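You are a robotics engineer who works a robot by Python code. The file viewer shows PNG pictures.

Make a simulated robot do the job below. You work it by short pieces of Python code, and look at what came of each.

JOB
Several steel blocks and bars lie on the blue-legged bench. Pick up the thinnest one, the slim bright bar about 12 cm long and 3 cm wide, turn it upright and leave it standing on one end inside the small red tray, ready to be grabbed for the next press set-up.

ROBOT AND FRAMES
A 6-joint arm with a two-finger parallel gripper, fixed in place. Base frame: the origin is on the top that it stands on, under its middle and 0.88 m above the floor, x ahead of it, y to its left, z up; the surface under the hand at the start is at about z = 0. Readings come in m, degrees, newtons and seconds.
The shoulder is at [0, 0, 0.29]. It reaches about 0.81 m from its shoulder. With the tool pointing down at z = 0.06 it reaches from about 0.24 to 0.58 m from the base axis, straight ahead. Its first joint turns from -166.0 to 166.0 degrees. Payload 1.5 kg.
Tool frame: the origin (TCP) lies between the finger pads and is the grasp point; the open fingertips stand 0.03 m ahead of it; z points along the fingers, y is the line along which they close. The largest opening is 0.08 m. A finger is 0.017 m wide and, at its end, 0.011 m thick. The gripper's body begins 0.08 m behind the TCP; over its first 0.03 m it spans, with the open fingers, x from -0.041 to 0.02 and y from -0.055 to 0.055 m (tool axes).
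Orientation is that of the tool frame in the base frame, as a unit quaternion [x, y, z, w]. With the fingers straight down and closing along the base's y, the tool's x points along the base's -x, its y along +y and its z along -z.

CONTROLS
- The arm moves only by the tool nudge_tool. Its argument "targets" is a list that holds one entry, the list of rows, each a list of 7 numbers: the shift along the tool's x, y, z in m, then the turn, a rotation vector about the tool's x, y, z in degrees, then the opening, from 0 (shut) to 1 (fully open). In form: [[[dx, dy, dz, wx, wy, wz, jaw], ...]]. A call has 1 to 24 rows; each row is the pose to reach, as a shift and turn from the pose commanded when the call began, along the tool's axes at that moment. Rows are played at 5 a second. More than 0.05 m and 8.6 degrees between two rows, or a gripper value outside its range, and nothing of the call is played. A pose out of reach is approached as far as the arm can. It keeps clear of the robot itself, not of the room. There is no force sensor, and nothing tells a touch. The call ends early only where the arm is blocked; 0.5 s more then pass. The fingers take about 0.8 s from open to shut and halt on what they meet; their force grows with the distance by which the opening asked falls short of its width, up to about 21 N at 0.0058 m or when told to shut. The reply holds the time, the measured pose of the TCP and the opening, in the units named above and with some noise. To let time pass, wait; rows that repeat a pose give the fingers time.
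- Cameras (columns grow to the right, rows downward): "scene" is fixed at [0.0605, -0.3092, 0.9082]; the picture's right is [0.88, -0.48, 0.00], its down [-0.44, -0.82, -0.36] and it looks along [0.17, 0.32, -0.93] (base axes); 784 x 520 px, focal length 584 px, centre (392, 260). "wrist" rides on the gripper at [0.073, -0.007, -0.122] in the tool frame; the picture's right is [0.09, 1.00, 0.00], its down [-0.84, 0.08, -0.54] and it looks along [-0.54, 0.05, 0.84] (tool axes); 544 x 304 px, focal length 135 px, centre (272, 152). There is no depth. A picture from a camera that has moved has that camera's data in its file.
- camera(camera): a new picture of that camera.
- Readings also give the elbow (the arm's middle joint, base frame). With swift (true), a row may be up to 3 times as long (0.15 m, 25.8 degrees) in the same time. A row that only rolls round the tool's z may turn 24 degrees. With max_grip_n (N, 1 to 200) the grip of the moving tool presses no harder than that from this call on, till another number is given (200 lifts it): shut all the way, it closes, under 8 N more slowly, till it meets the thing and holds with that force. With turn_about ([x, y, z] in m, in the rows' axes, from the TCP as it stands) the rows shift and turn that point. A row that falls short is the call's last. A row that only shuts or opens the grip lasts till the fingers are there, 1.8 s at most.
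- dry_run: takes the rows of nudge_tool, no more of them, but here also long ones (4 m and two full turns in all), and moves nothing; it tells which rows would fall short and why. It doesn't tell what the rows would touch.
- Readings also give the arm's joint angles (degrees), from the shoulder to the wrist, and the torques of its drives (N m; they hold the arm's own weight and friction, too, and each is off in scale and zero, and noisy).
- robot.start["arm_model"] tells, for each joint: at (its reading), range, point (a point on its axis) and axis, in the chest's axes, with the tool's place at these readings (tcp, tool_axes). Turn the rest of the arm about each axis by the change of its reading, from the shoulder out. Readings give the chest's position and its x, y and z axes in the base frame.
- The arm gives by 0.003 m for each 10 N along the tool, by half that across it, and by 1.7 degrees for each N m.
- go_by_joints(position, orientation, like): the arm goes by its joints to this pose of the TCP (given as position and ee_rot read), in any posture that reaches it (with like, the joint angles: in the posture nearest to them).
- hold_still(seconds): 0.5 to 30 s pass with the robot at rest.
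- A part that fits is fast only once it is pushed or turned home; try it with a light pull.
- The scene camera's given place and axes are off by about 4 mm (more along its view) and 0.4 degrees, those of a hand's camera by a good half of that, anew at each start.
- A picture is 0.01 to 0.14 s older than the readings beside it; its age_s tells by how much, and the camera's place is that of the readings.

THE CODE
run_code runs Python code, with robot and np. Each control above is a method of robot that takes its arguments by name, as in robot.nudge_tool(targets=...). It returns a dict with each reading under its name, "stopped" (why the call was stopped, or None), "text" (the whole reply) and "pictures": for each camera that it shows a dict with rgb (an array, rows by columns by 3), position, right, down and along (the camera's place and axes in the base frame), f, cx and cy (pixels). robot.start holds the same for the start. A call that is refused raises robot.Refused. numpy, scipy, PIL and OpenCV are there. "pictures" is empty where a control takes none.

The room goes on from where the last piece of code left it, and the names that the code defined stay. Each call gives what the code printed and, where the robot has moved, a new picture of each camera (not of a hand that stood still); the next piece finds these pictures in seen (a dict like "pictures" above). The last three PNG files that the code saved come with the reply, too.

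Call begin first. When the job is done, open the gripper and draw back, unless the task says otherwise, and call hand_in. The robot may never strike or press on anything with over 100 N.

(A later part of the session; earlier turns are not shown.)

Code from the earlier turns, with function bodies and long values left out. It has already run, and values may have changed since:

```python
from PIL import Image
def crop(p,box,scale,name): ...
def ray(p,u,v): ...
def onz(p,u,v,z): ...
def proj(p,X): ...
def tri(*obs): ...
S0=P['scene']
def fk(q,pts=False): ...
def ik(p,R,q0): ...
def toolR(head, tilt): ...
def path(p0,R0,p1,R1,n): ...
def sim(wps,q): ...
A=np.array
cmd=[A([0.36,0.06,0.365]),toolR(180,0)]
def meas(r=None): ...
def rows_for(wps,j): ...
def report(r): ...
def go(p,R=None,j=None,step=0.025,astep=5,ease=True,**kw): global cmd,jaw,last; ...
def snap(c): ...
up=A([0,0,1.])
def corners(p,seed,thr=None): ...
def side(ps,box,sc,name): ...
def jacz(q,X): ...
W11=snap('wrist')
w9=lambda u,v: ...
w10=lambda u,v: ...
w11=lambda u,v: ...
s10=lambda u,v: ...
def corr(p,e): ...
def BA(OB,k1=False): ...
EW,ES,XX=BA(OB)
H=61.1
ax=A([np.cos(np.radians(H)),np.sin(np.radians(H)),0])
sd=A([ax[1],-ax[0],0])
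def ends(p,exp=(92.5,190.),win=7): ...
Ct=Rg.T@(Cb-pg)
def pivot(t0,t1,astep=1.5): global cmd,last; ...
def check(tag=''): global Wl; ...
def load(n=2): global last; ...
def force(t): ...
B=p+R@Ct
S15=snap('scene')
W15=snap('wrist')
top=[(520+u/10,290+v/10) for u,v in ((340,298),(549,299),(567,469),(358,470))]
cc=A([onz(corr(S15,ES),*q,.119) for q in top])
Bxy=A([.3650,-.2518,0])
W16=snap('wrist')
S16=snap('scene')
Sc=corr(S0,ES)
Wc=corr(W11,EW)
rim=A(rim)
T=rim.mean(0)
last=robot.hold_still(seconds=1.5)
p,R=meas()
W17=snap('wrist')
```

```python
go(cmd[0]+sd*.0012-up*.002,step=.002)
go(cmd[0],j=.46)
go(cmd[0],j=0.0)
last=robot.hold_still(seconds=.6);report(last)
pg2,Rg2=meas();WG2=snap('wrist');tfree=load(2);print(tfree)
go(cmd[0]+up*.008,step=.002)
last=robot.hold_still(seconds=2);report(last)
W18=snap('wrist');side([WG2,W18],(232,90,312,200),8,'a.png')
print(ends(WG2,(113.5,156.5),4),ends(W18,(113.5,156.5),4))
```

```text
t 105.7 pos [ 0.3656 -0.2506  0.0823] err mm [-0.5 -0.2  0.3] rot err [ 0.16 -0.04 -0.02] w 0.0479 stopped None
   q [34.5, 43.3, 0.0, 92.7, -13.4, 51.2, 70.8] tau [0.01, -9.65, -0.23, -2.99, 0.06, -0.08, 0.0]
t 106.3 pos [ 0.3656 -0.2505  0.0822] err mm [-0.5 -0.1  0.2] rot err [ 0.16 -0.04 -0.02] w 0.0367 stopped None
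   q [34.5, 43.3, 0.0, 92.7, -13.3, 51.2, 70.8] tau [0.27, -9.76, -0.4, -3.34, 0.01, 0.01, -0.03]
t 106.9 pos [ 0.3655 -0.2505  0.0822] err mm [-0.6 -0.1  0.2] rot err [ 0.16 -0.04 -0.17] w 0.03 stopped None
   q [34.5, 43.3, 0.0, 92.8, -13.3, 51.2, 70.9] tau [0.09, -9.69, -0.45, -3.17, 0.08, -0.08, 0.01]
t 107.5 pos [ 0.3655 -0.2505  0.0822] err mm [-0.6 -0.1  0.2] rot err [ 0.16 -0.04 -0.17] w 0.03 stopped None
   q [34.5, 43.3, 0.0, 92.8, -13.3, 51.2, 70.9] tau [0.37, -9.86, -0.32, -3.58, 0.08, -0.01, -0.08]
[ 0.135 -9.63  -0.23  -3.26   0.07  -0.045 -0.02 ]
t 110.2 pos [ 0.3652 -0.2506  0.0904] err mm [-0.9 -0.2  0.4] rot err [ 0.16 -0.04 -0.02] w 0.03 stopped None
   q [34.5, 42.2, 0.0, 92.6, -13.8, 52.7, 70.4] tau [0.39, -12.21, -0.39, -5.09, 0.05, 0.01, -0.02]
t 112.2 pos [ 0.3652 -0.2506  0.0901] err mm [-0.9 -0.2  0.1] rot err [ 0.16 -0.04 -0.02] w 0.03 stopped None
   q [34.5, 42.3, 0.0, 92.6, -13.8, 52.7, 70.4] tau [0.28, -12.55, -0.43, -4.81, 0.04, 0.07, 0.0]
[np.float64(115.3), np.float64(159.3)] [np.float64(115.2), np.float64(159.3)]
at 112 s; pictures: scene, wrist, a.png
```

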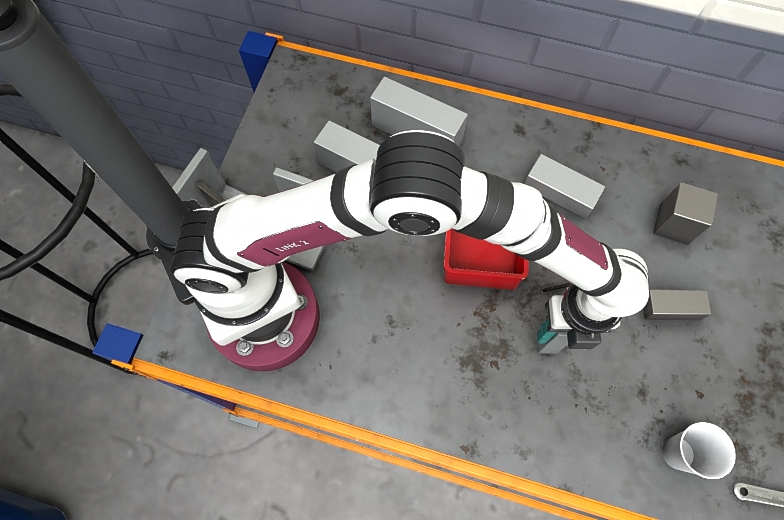

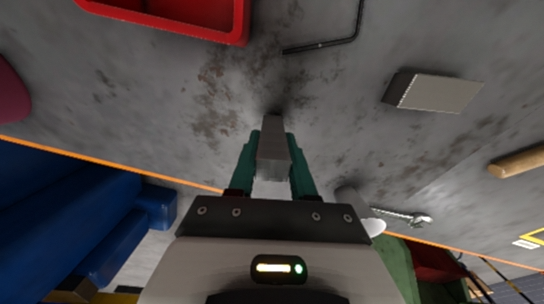

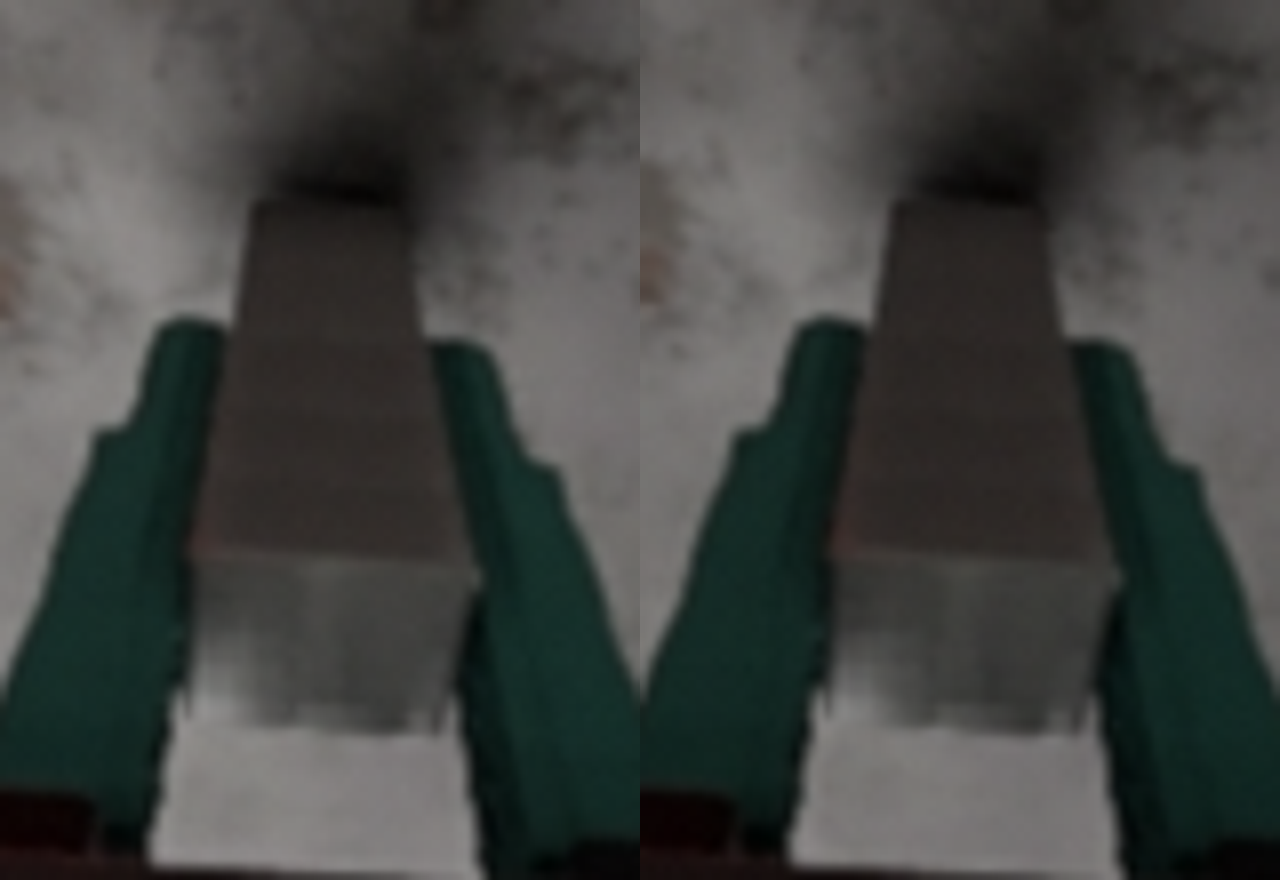

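```python
FOOT=0.0822+0.001
def check2(tag=''):
    global Wl
    Wl=snap('wrist');e=ends(Wl,(115.3,159.3),4);p,R=meas()
    ok=abs(e[1]-159.3)<1.2 and last['gripper_width']>.028 and not last['stopped']
    print(tag,[float(x) for x in e],'foot z',round(p[2]-FOOT,4),'OK' if ok else 'CHECK');return ok
Ws=[]
for p,h in (([.366,-.245,.13],H),([.366,-.225,.173],H),([.365,-.17,.173],59),([.365,-.115,.173],57),([.365,-.0626,.173],56.2)):
    go(p,toolR(h,0),step=.005)
    ok=check2();Ws.append(Wl)
    if not ok: break
side([WG2]+Ws,(242,100,302,190),4,'a.png')
crop(Wl,(192,50,352,210),7,'b.png')
```

```text
t 114.6 pos [ 0.3649 -0.2453  0.1306] err mm [-1.1 -0.3  0.6] rot err [ 0.16 -0.04 -0.02] w 0.03 stopped None
   q [34.0, 37.1, 0.0, 92.4, -15.7, 59.0, 69.1] tau [0.23, -12.34, -0.16, -4.82, 0.02, 0.1, 0.01]
 [115.6, 159.3] foot z 0.0474 OK
t 117.5 pos [ 0.3664 -0.2257  0.1732] err mm [ 0.4 -0.7  0.2] rot err [ 0.16 -0.04 -0.02] w 0.03 stopped None
   q [31.7, 31.2, 0.0, 92.9, -17.7, 65.5, 69.3] tau [0.59, -11.45, -0.4, -5.62, 0.01, 0.11, -0.05]
 [115.6, 159.2] foot z 0.09 OK
t 120.8 pos [ 0.3655 -0.1705  0.1731] err mm [ 0.5 -0.5  0.1] rot err [-0.1  -0.06  0.23] w 0.03 stopped None
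   q [25.1, 26.8, 0.0, 100.5, -16.6, 61.5, 79.3] tau [0.18, -10.94, -0.26, -5.34, 0.08, 0.03, -0.06]
 [115.7, 159.2] foot z 0.0899 OK
t 124.1 pos [ 0.3631 -0.1181  0.1709] err mm [-1.9 -3.1 -2.1] rot err [ 0.16 -0.3   0.23] w 0.03 stopped None
   q [18.0, 23.5, 0.0, 106.4, -15.2, 58.3, 89.1] tau [0.28, -10.82, -0.3, -5.08, 0.12, -0.03, -0.04]
 [115.2, 159.2] foot z 0.0877 OK
t 127.2 pos [ 0.3651 -0.0645  0.1726] err mm [ 0.1 -1.9 -0.4] rot err [ 0.01 -0.26  0.11] w 0.03 stopped None
   q [10.1, 21.5, 0.0, 109.4, -15.1, 57.0, 98.5] tau [0.35, -9.37, -0.49, -5.26, 0.11, -0.01, -0.04]
 [115.6, 159.2] foot z 0.0894 OK
at 127 s; pictures: scene, wrist, a.png, b.png
```

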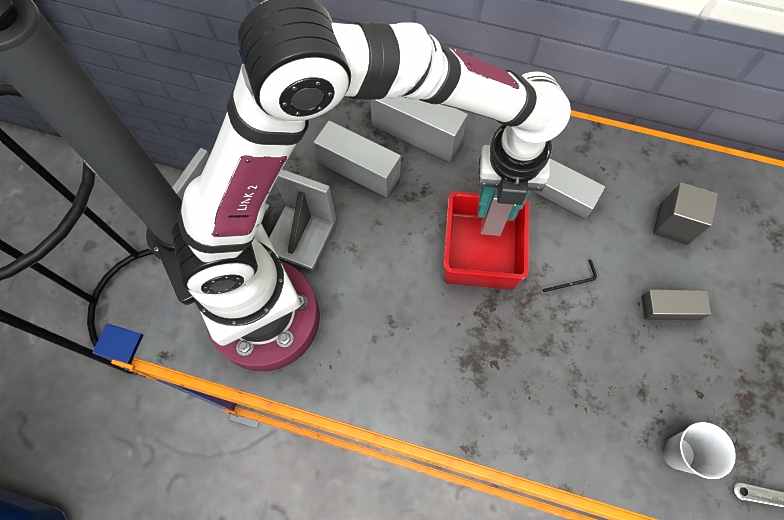

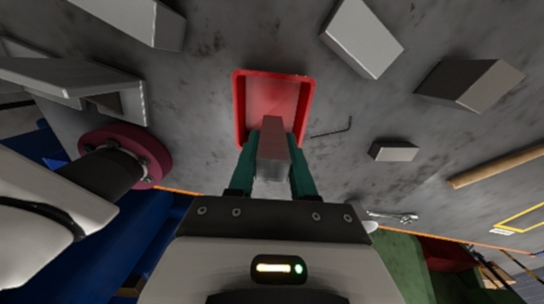

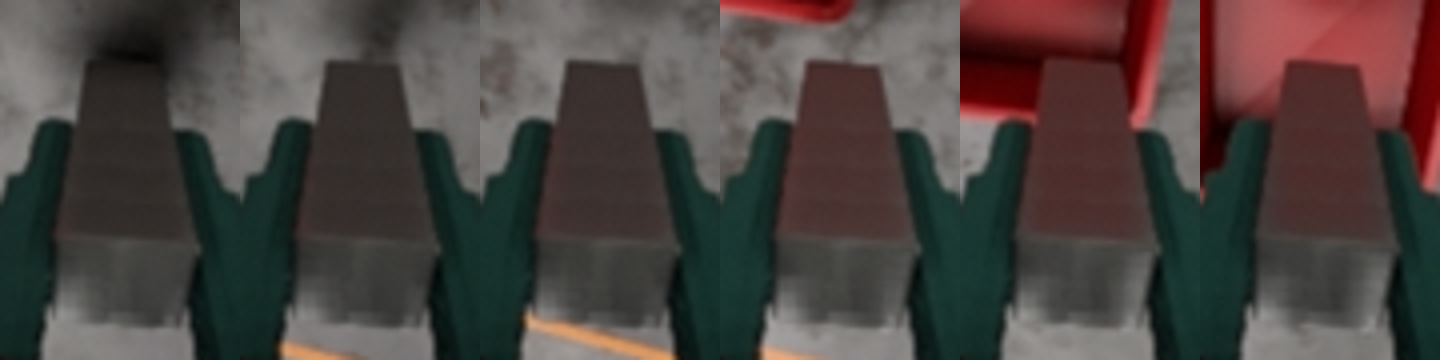

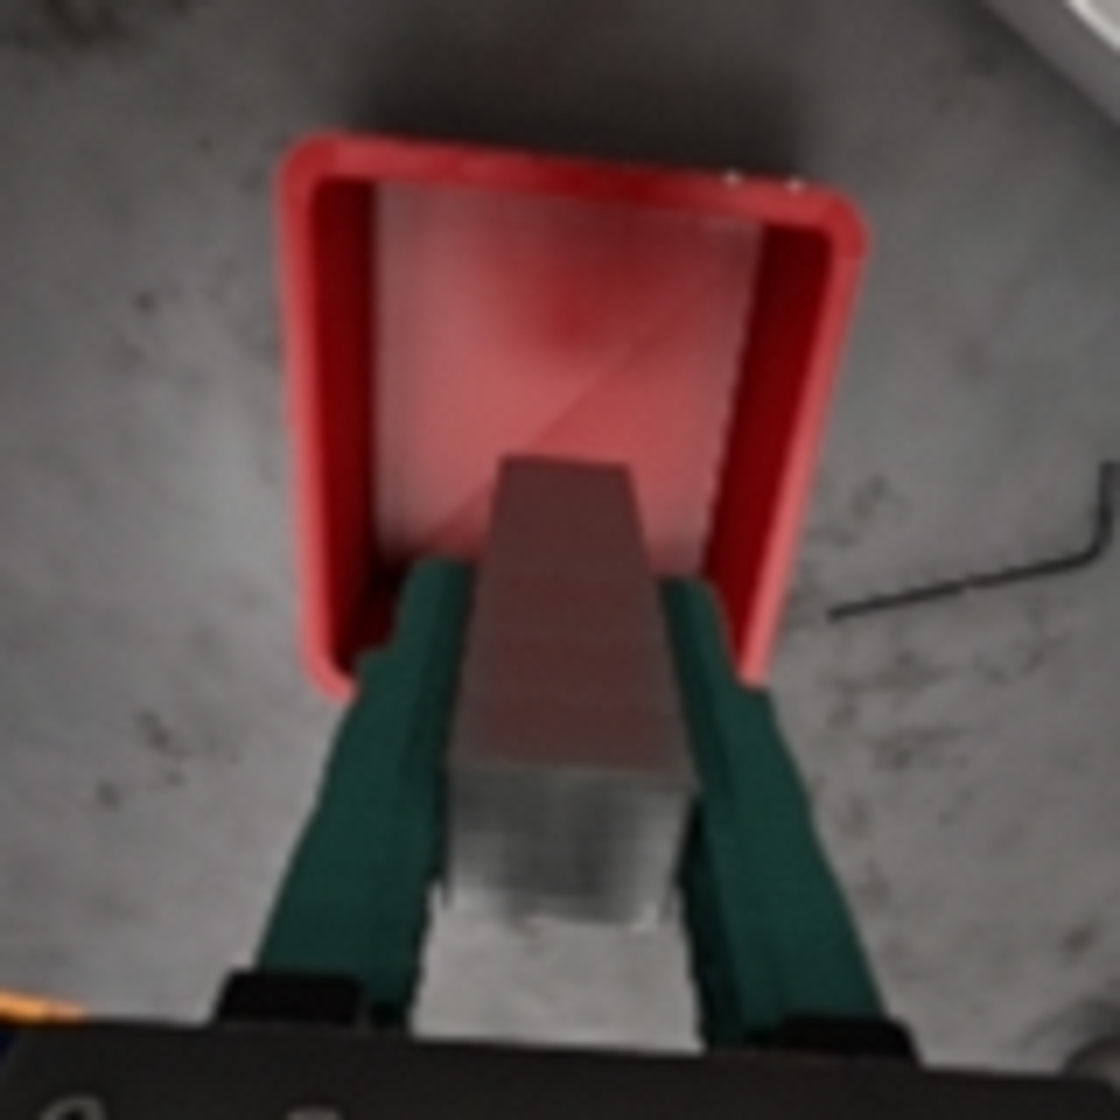

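```python
go([.365,-.0626,.13],step=.005);ok=check2()
if ok:
    go([.365,-.0626,FOOT+.012],step=.004);ok=check2()
if ok:
    p,R=meas();J=jacz(last['joint angles'],p);t0=load(3);print(J,t0)
    for i in range(12):
        go(cmd[0]-up*(.002 if i<2 else .001),step=.002)
        F=force(load(2));p,R=meas();print('   foot z',round(p[2]-FOOT,4),'support N',round(F,1))
        if F>4.5: break
    check2()
crop(Wl,(172,30,372,210),6,'a.png');S19=snap('scene');crop(S19,(430,170,550,300),8,'b.png')
```

```text
t 129.9 pos [ 0.3652 -0.0641  0.1292] err mm [ 0.2 -1.5 -0.8] rot err [ 0.06 -0.36  0.01] w 0.03 stopped None
   q [10.0, 26.6, 0.0, 112.1, -12.3, 47.7, 101.2] tau [0.34, -10.7, -0.18, -4.4, 0.11, -0.06, 0.03]
 [115.5, 159.2] foot z 0.046 OK
t 132.6 pos [ 0.3648 -0.0623  0.095 ] err mm [-0.2  0.3 -0.2] rot err [ 0.06 -0.36  0.01] w 0.03 stopped None
   q [10.0, 31.4, 0.0, 113.1, -10.3, 40.8, 103.2] tau [0.5, -10.43, -0.32, -4.04, 0.05, -0.06, 0.0]
 [115.3, 159.1] foot z 0.0118 OK
[ 0.     -0.37    0.     -0.1881  0.0012 -0.0006  0.    ] [  0.3867 -10.6733  -0.3167  -4.1233   0.0533   0.04    -0.0067]
t 134.9 pos [ 0.3643 -0.0638  0.093 ] err mm [-0.7 -1.2 -0.2] rot err [ 0.06 -0.36  0.01] w 0.03 stopped None
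   q [10.0, 31.6, 0.0, 113.2, -10.2, 40.6, 103.2] tau [0.12, -10.13, -0.35, -3.96, 0.03, -0.06, -0.02]
   foot z 0.0099 support N 0.3
t 136.6 pos [ 0.3646 -0.0639  0.0914] err mm [-0.4 -1.3  0.2] rot err [ 0.06 -0.36  0.01] w 0.03 stopped None
   q [10.0, 31.8, 0.0, 113.2, -10.2, 40.3, 103.3] tau [0.04, -10.59, -0.37, -3.78, 0.04, -0.03, 0.03]
   foot z 0.0083 support N 0.5
t 138.1 pos [ 0.3647 -0.0637  0.0895] err mm [-0.3 -1.1 -0.7] rot err [ 0.06 -0.36  0.01] w 0.03 stopped None
   q [10.0, 32.2, 0.0, 113.2, -10.0, 39.8, 103.4] tau [0.22, -10.8, -0.47, -4.04, 0.06, -0.01, 0.0]
   foot z 0.0065 support N -0.2
t 139.6 pos [ 0.3638 -0.0655  0.0886] err mm [-1.2 -2.9 -0.6] rot err [ 0.06 -0.36  0.01] w 0.03 stopped None
   q [10.0, 32.3, 0.0, 113.3, -10.0, 39.6, 103.5] tau [0.48, -10.65, -0.47, -4.14, 0.06, -0.09, 0.03]
   foot z 0.0056 support N 0.5
t 141.1 pos [ 0.3644 -0.0648  0.0886] err mm [-0.6 -2.2  0.4] rot err [ 0.06 -0.36  0.01] w 0.03 stopped None
   q [10.0, 32.4, 0.0, 113.3, -9.9, 39.4, 103.5] tau [0.32, -10.71, -0.25, -4.01, 0.09, -0.07, 0.03]
   foot z 0.0055 support N 0.3
t 142.6 pos [ 0.365  -0.0656  0.0869] err mm [ 0.  -3.  -0.3] rot err [ 0.06 -0.36  0.01] w 0.03 stopped None
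   q [10.1, 32.6, 0.0, 113.4, -9.8, 39.2, 103.4] tau [0.31, -10.58, -0.27, -3.81, 0.04, -0.01, 0.01]
   foot z 0.0038 support N 0.1
t 144.3 pos [ 0.3654 -0.0639  0.0857] err mm [ 0.4 -1.3 -0.5] rot err [ 0.06 -0.36  0.01] w 0.03 stopped None
   q [10.0, 32.8, 0.0, 113.0, -10.0, 39.4, 103.6] tau [0.28, -10.55, -0.31, -4.16, -0.05, 0.13, -0.05]
   foot z 0.0025 support N 0.5
t 145.8 pos [ 0.3632 -0.064   0.0855] err mm [-1.8 -1.4  0.3] rot err [ 0.01 -0.26  0.01] w 0.03 stopped None
   q [9.9, 32.7, 0.0, 113.2, -10.1, 39.2, 103.8] tau [-0.04, -9.03, -0.42, -3.09, 0.05, 0.29, 0.01]
   foot z 0.0023 support N 5.2
 [115.4, 159.2] foot z 0.0023 OK
at 147 s; pictures: scene, wrist, a.png, b.png
```

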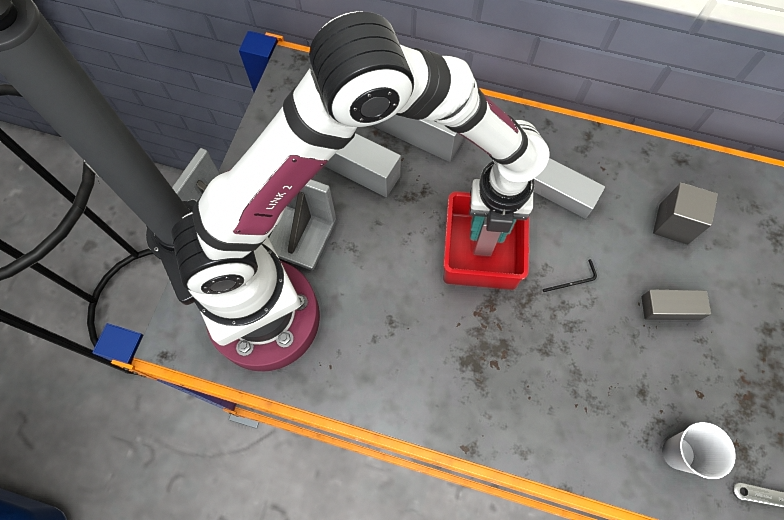

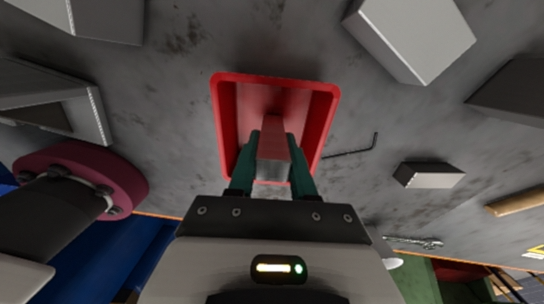

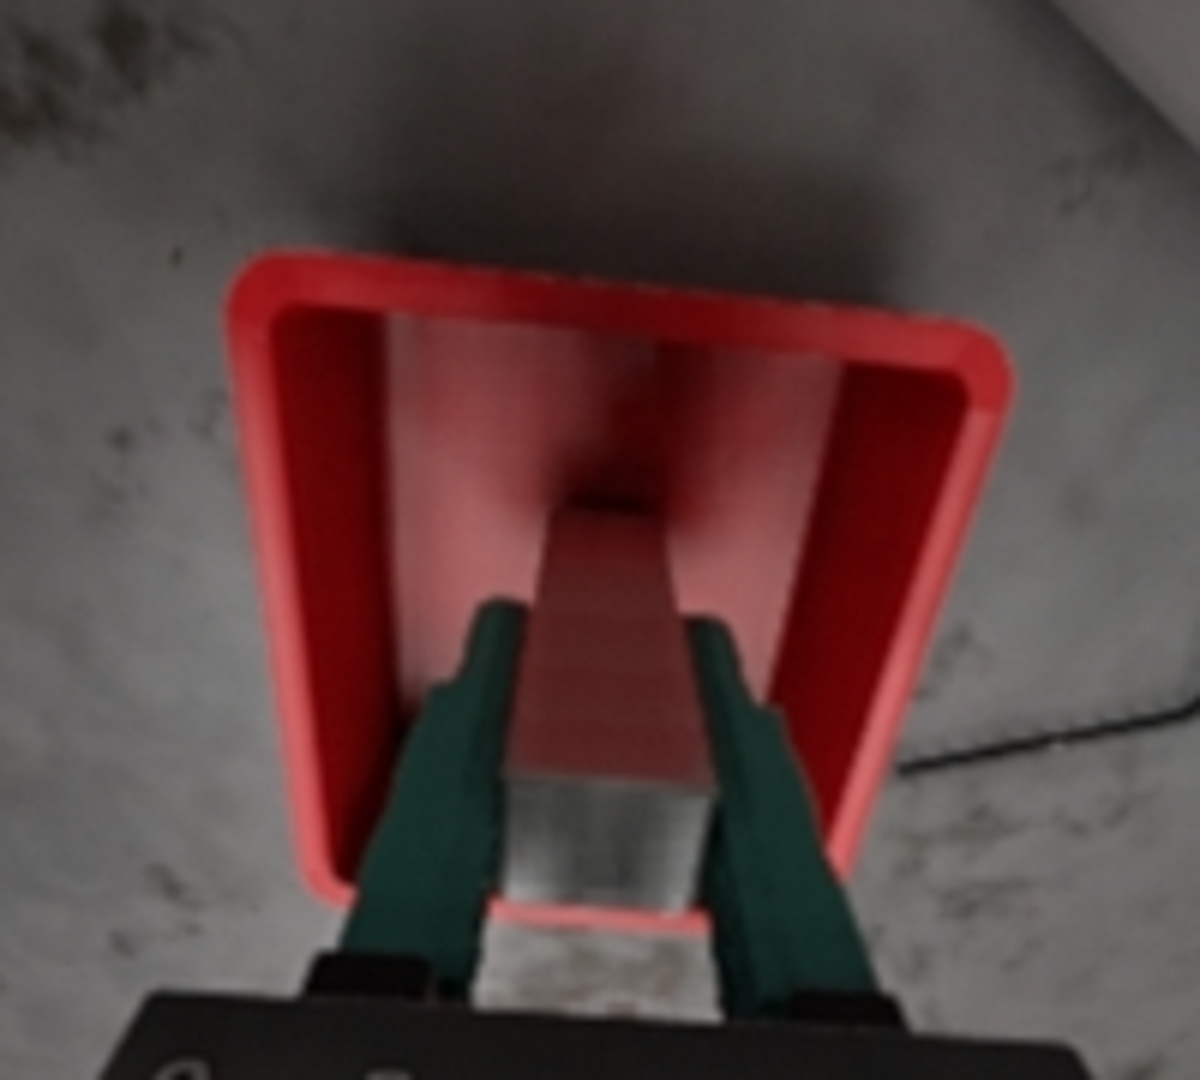

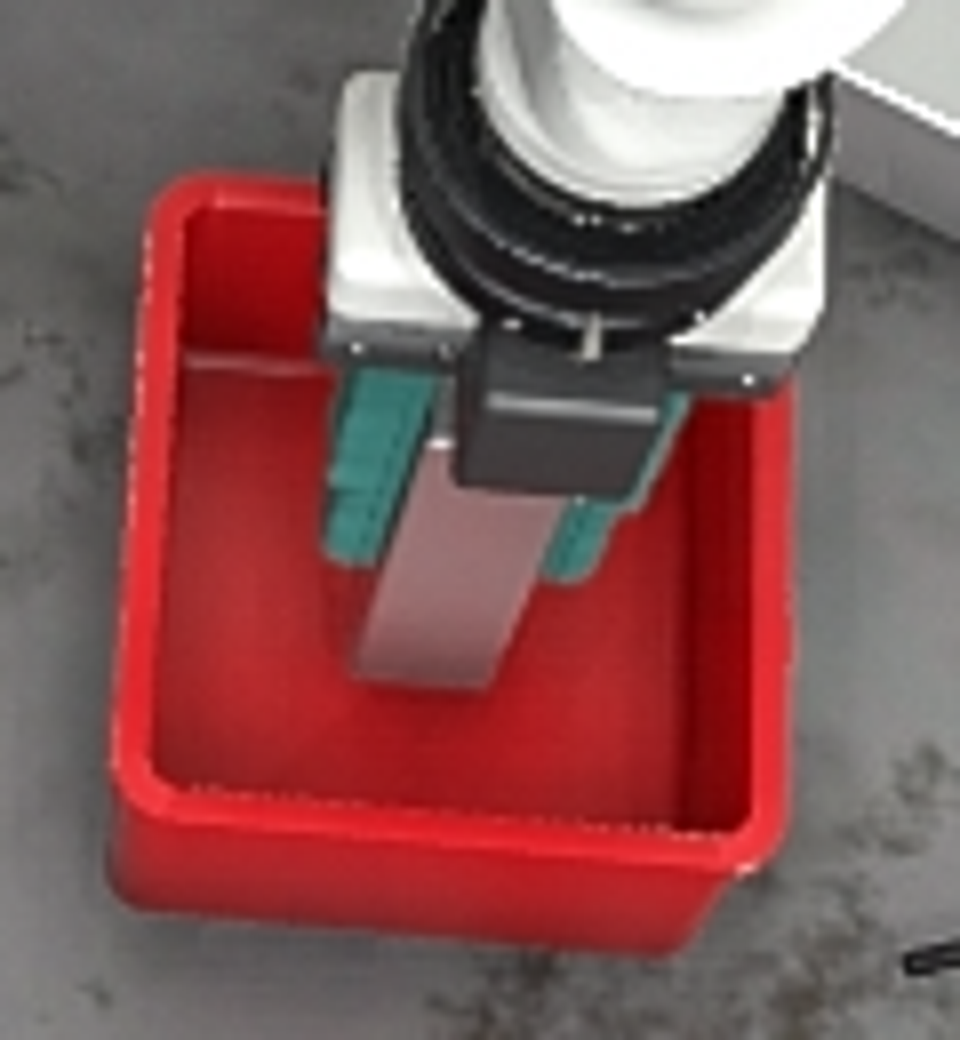

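```python
go(cmd[0],j=.44)
go(cmd[0],j=.72)
last=robot.hold_still(seconds=1);report(last)
W20=snap('wrist');S20=snap('scene');crop(W20,(172,30,372,210),6,'a.png');crop(S20,(430,170,550,300),8,'b.png')
```

```text
t 147.3 pos [ 0.3653 -0.0631  0.085 ] err mm [ 0.3 -0.5 -0.2] rot err [-0.09 -0.31  0.01] w 0.0351 stopped None
   q [9.9, 32.9, 0.0, 113.2, -10.0, 39.1, 103.8] tau [0.32, -8.12, -0.45, -2.49, 0.06, -0.09, 0.03]
t 148.1 pos [ 0.3653 -0.0631  0.0849] err mm [ 0.3 -0.5 -0.3] rot err [-0.09 -0.31  0.01] w 0.0578 stopped None
   q [9.9, 32.9, 0.0, 113.2, -10.0, 39.0, 103.8] tau [0.26, -8.01, -0.28, -2.62, 0.02, 0.03, 0.0]
t 149.1 pos [ 0.3653 -0.0631  0.0849] err mm [ 0.3 -0.5 -0.3] rot err [-0.09 -0.31  0.01] w 0.0578 stopped None
   q [9.9, 32.9, 0.0, 113.2, -10.0, 39.0, 103.8] tau [0.27, -8.01, -0.23, -2.7, 0.01, 0.01, -0.05]
at 149 s; pictures: scene, wrist, a.png, b.png
```

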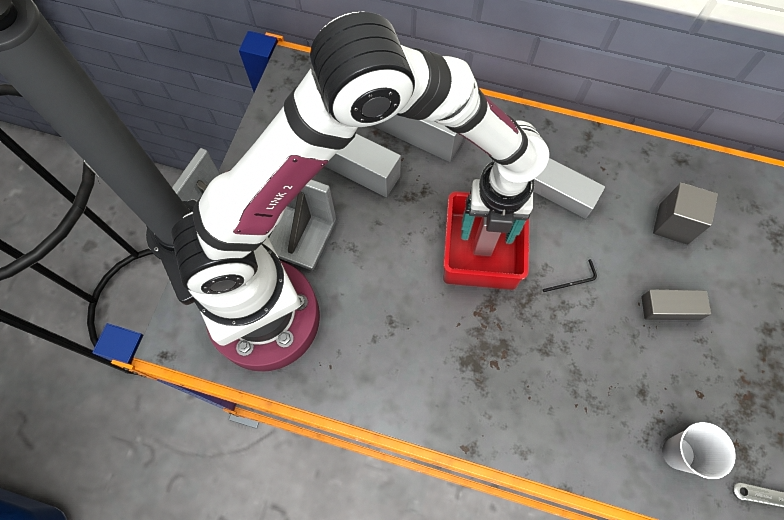

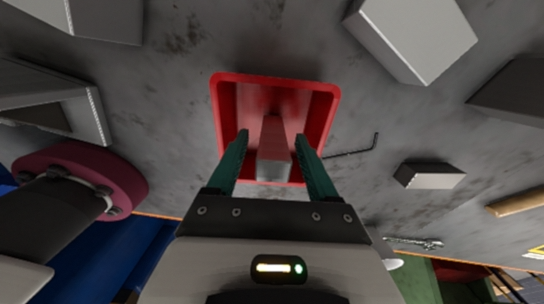

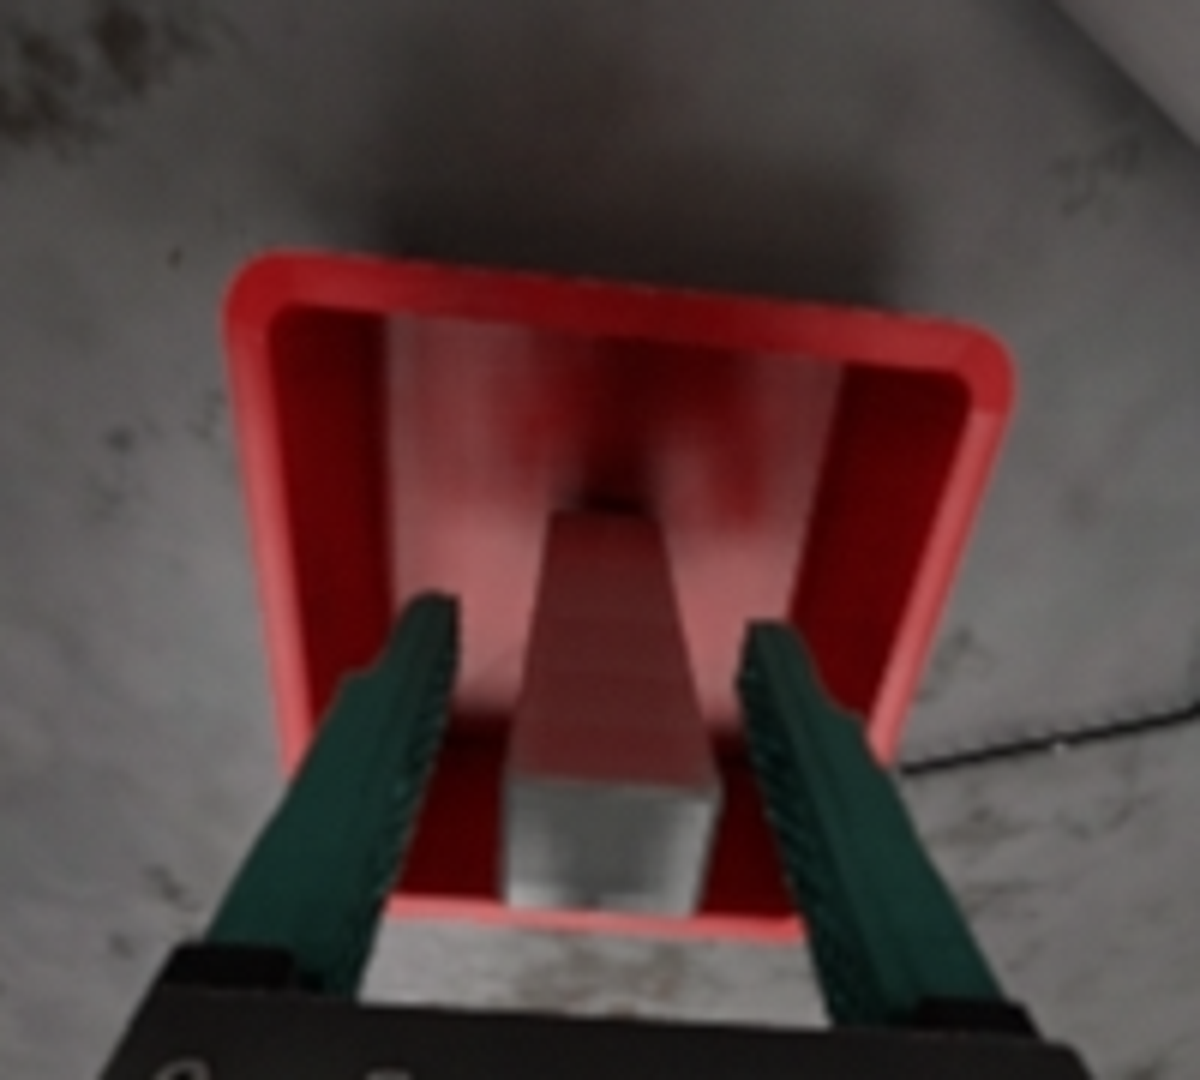

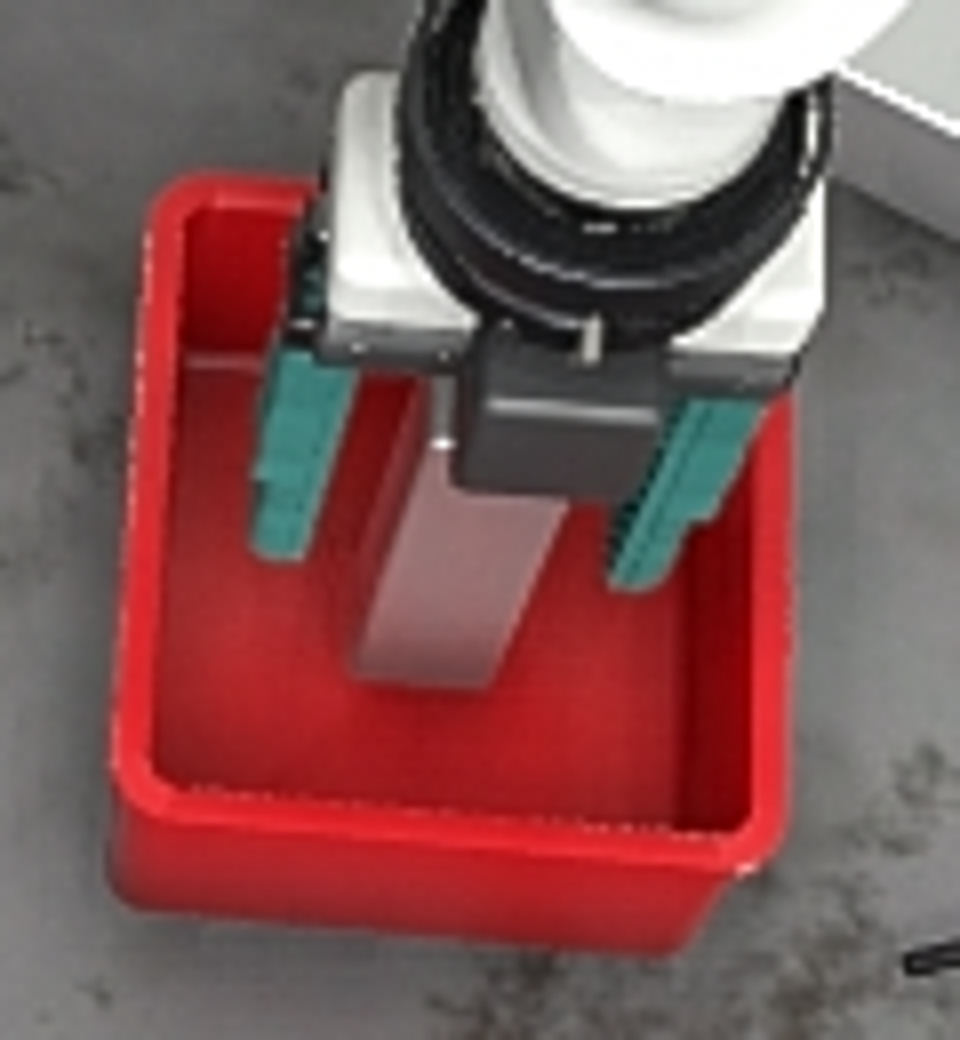

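```python
go([.365,-.0626,.125],step=.006)
go([.365,-.0626,.20],j=1.0,step=.01)
go([.36,-.02,.33],step=.02)
last=robot.hold_still(seconds=3);report(last)
W21=snap('wrist');S21=snap('scene');crop(W21,(192,60,352,220),7,'a.png');crop(S21,(430,170,550,300),8,'b.png')
d=np.abs(S21['rgb'].astype(int)-S0['rgb'].astype(int)).max(2);Image.fromarray(np.clip(d*3,0,255).astype(np.uint8)).save('c.png')
h=A([np.cos(np.radians(56.2)),np.sin(np.radians(56.2)),0]);k=A([h[1],-h[0],0])
for z in (.002,.122):
    print(z,[np.round((proj(corr(S21,ES),A([.3645,-.0635,z])+h*.0125*a+k*.015*b)-[430,170])*8).tolist() for a,b in ((1,-1),(1,1),(-1,1),(-1,-1))])
```

```text
t 151.3 pos [ 0.3647 -0.0648  0.1257] err mm [-0.3 -2.2  0.7] rot err [ 0.01 -0.26  0.01] w 0.0578 stopped None
   q [9.9, 27.3, 0.0, 112.1, -12.2, 46.9, 101.6] tau [0.44, -7.67, -0.63, -3.29, 0.06, 0.07, 0.0]
t 153.7 pos [ 0.3649 -0.0641  0.1999] err mm [-0.1 -1.5 -0.1] rot err [ 0.01 -0.26  0.01] w 0.0801 stopped None
   q [10.0, 18.7, 0.0, 107.1, -17.0, 63.2, 96.7] tau [0.31, -6.88, -0.32, -3.85, 0.02, 0.08, -0.04]
t 156.0 pos [ 0.3579 -0.0202  0.3288] err mm [-2.1 -0.2 -1.2] rot err [-0.09 -0.31  0.01] w 0.0801 stopped None
   q [3.2, 9.1, 0.0, 92.4, -28.0, 93.4, 92.7] tau [0.64, -5.81, -0.2, -4.36, 0.12, -0.02, -0.05]
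t 159.0 pos [ 0.3583 -0.0203  0.3283] err mm [-1.7 -0.3 -1.7] rot err [ 0.01 -0.26  0.01] w 0.0801 stopped None
   q [3.2, 9.2, 0.0, 92.4, -28.0, 93.4, 92.6] tau [0.2, -6.14, -0.22, -4.06, 0.03, 0.03, 0.02]
0.002 [[346.0, 576.0], [489.0, 588.0], [485.0, 699.0], [341.0, 687.0]]
0.122 [[429.0, 330.0], [591.0, 343.0], [587.0, 466.0], [424.0, 452.0]]
at 159 s; pictures: scene, wrist, a.png, b.png, c.png
```

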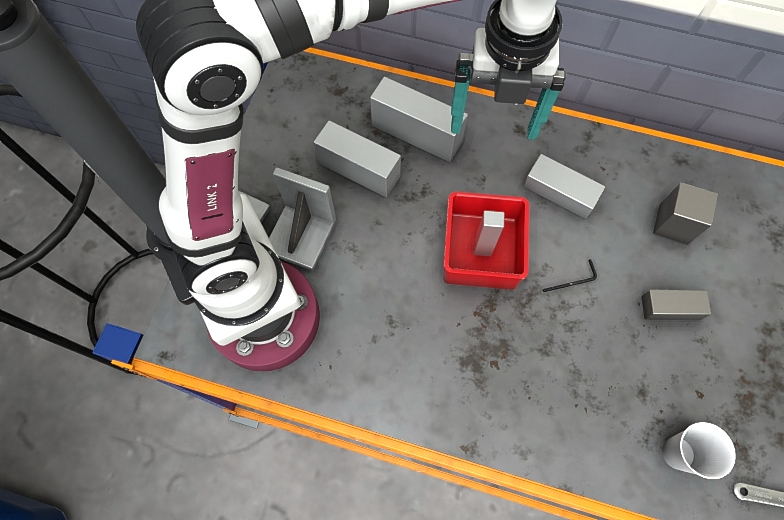

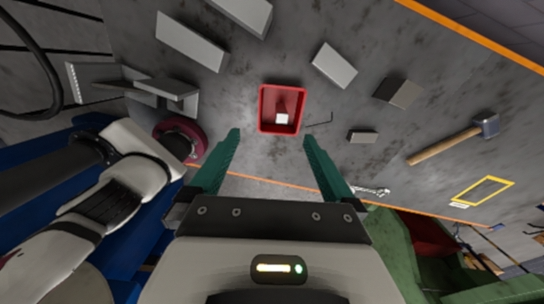

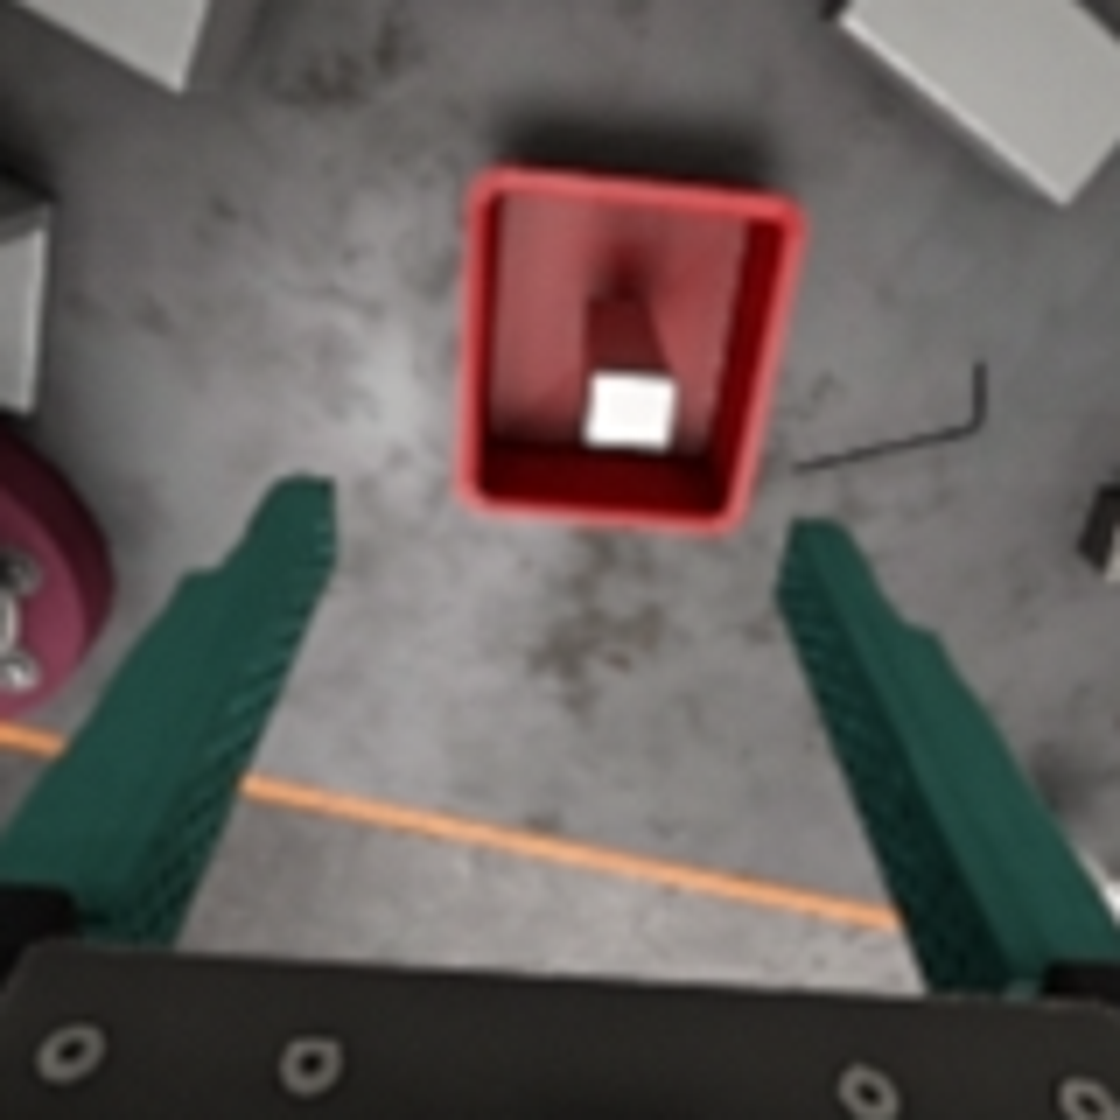

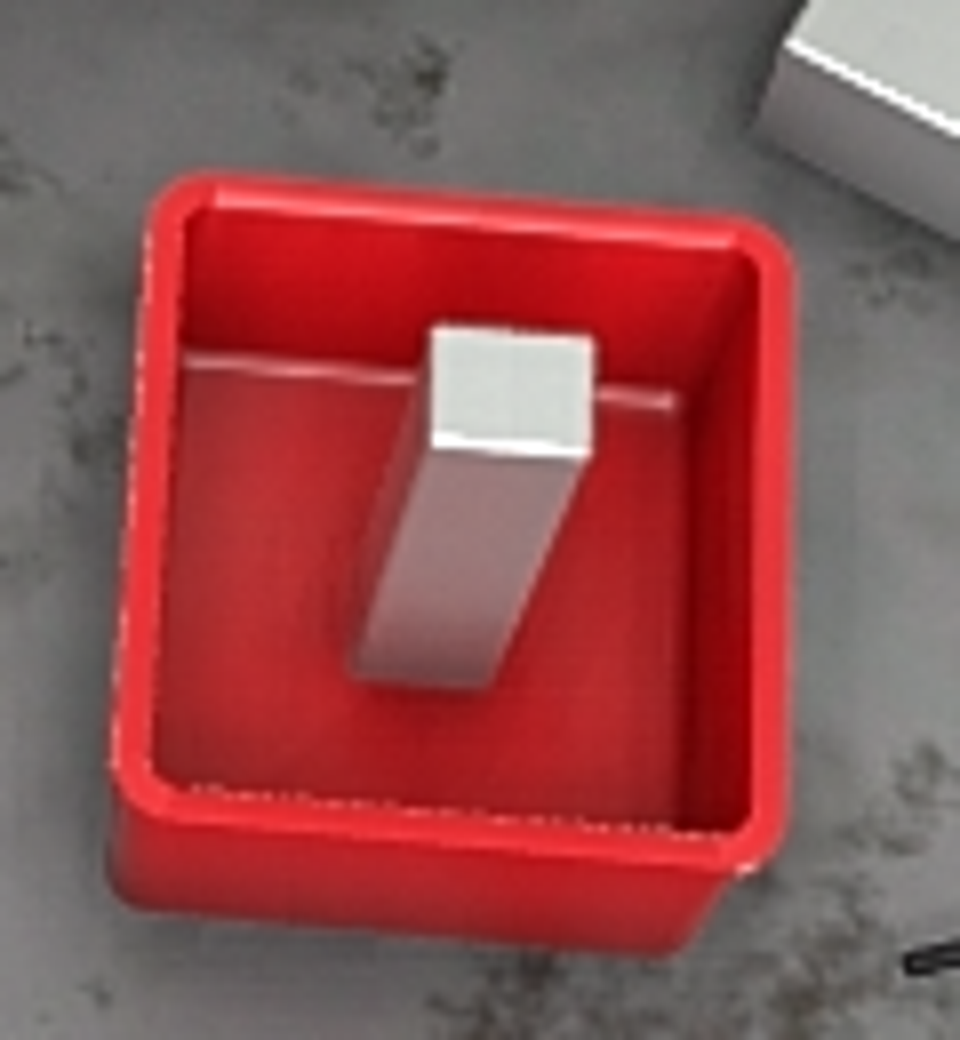

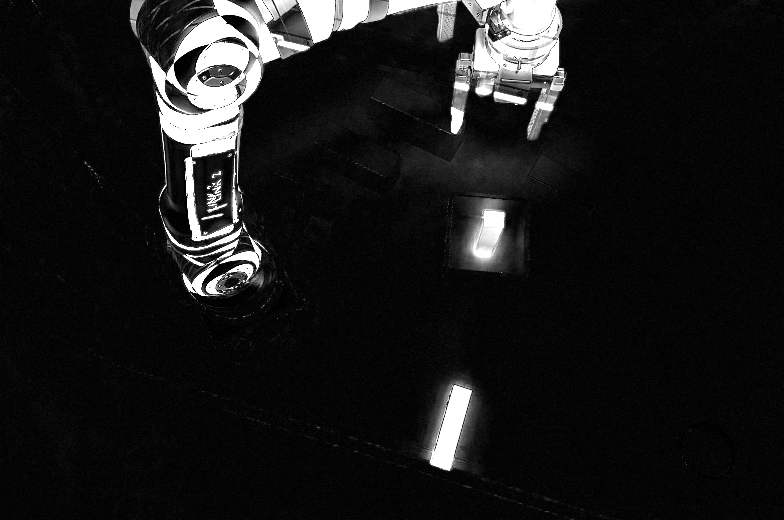

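Request:
hand_in()

```text
Handed in.
```

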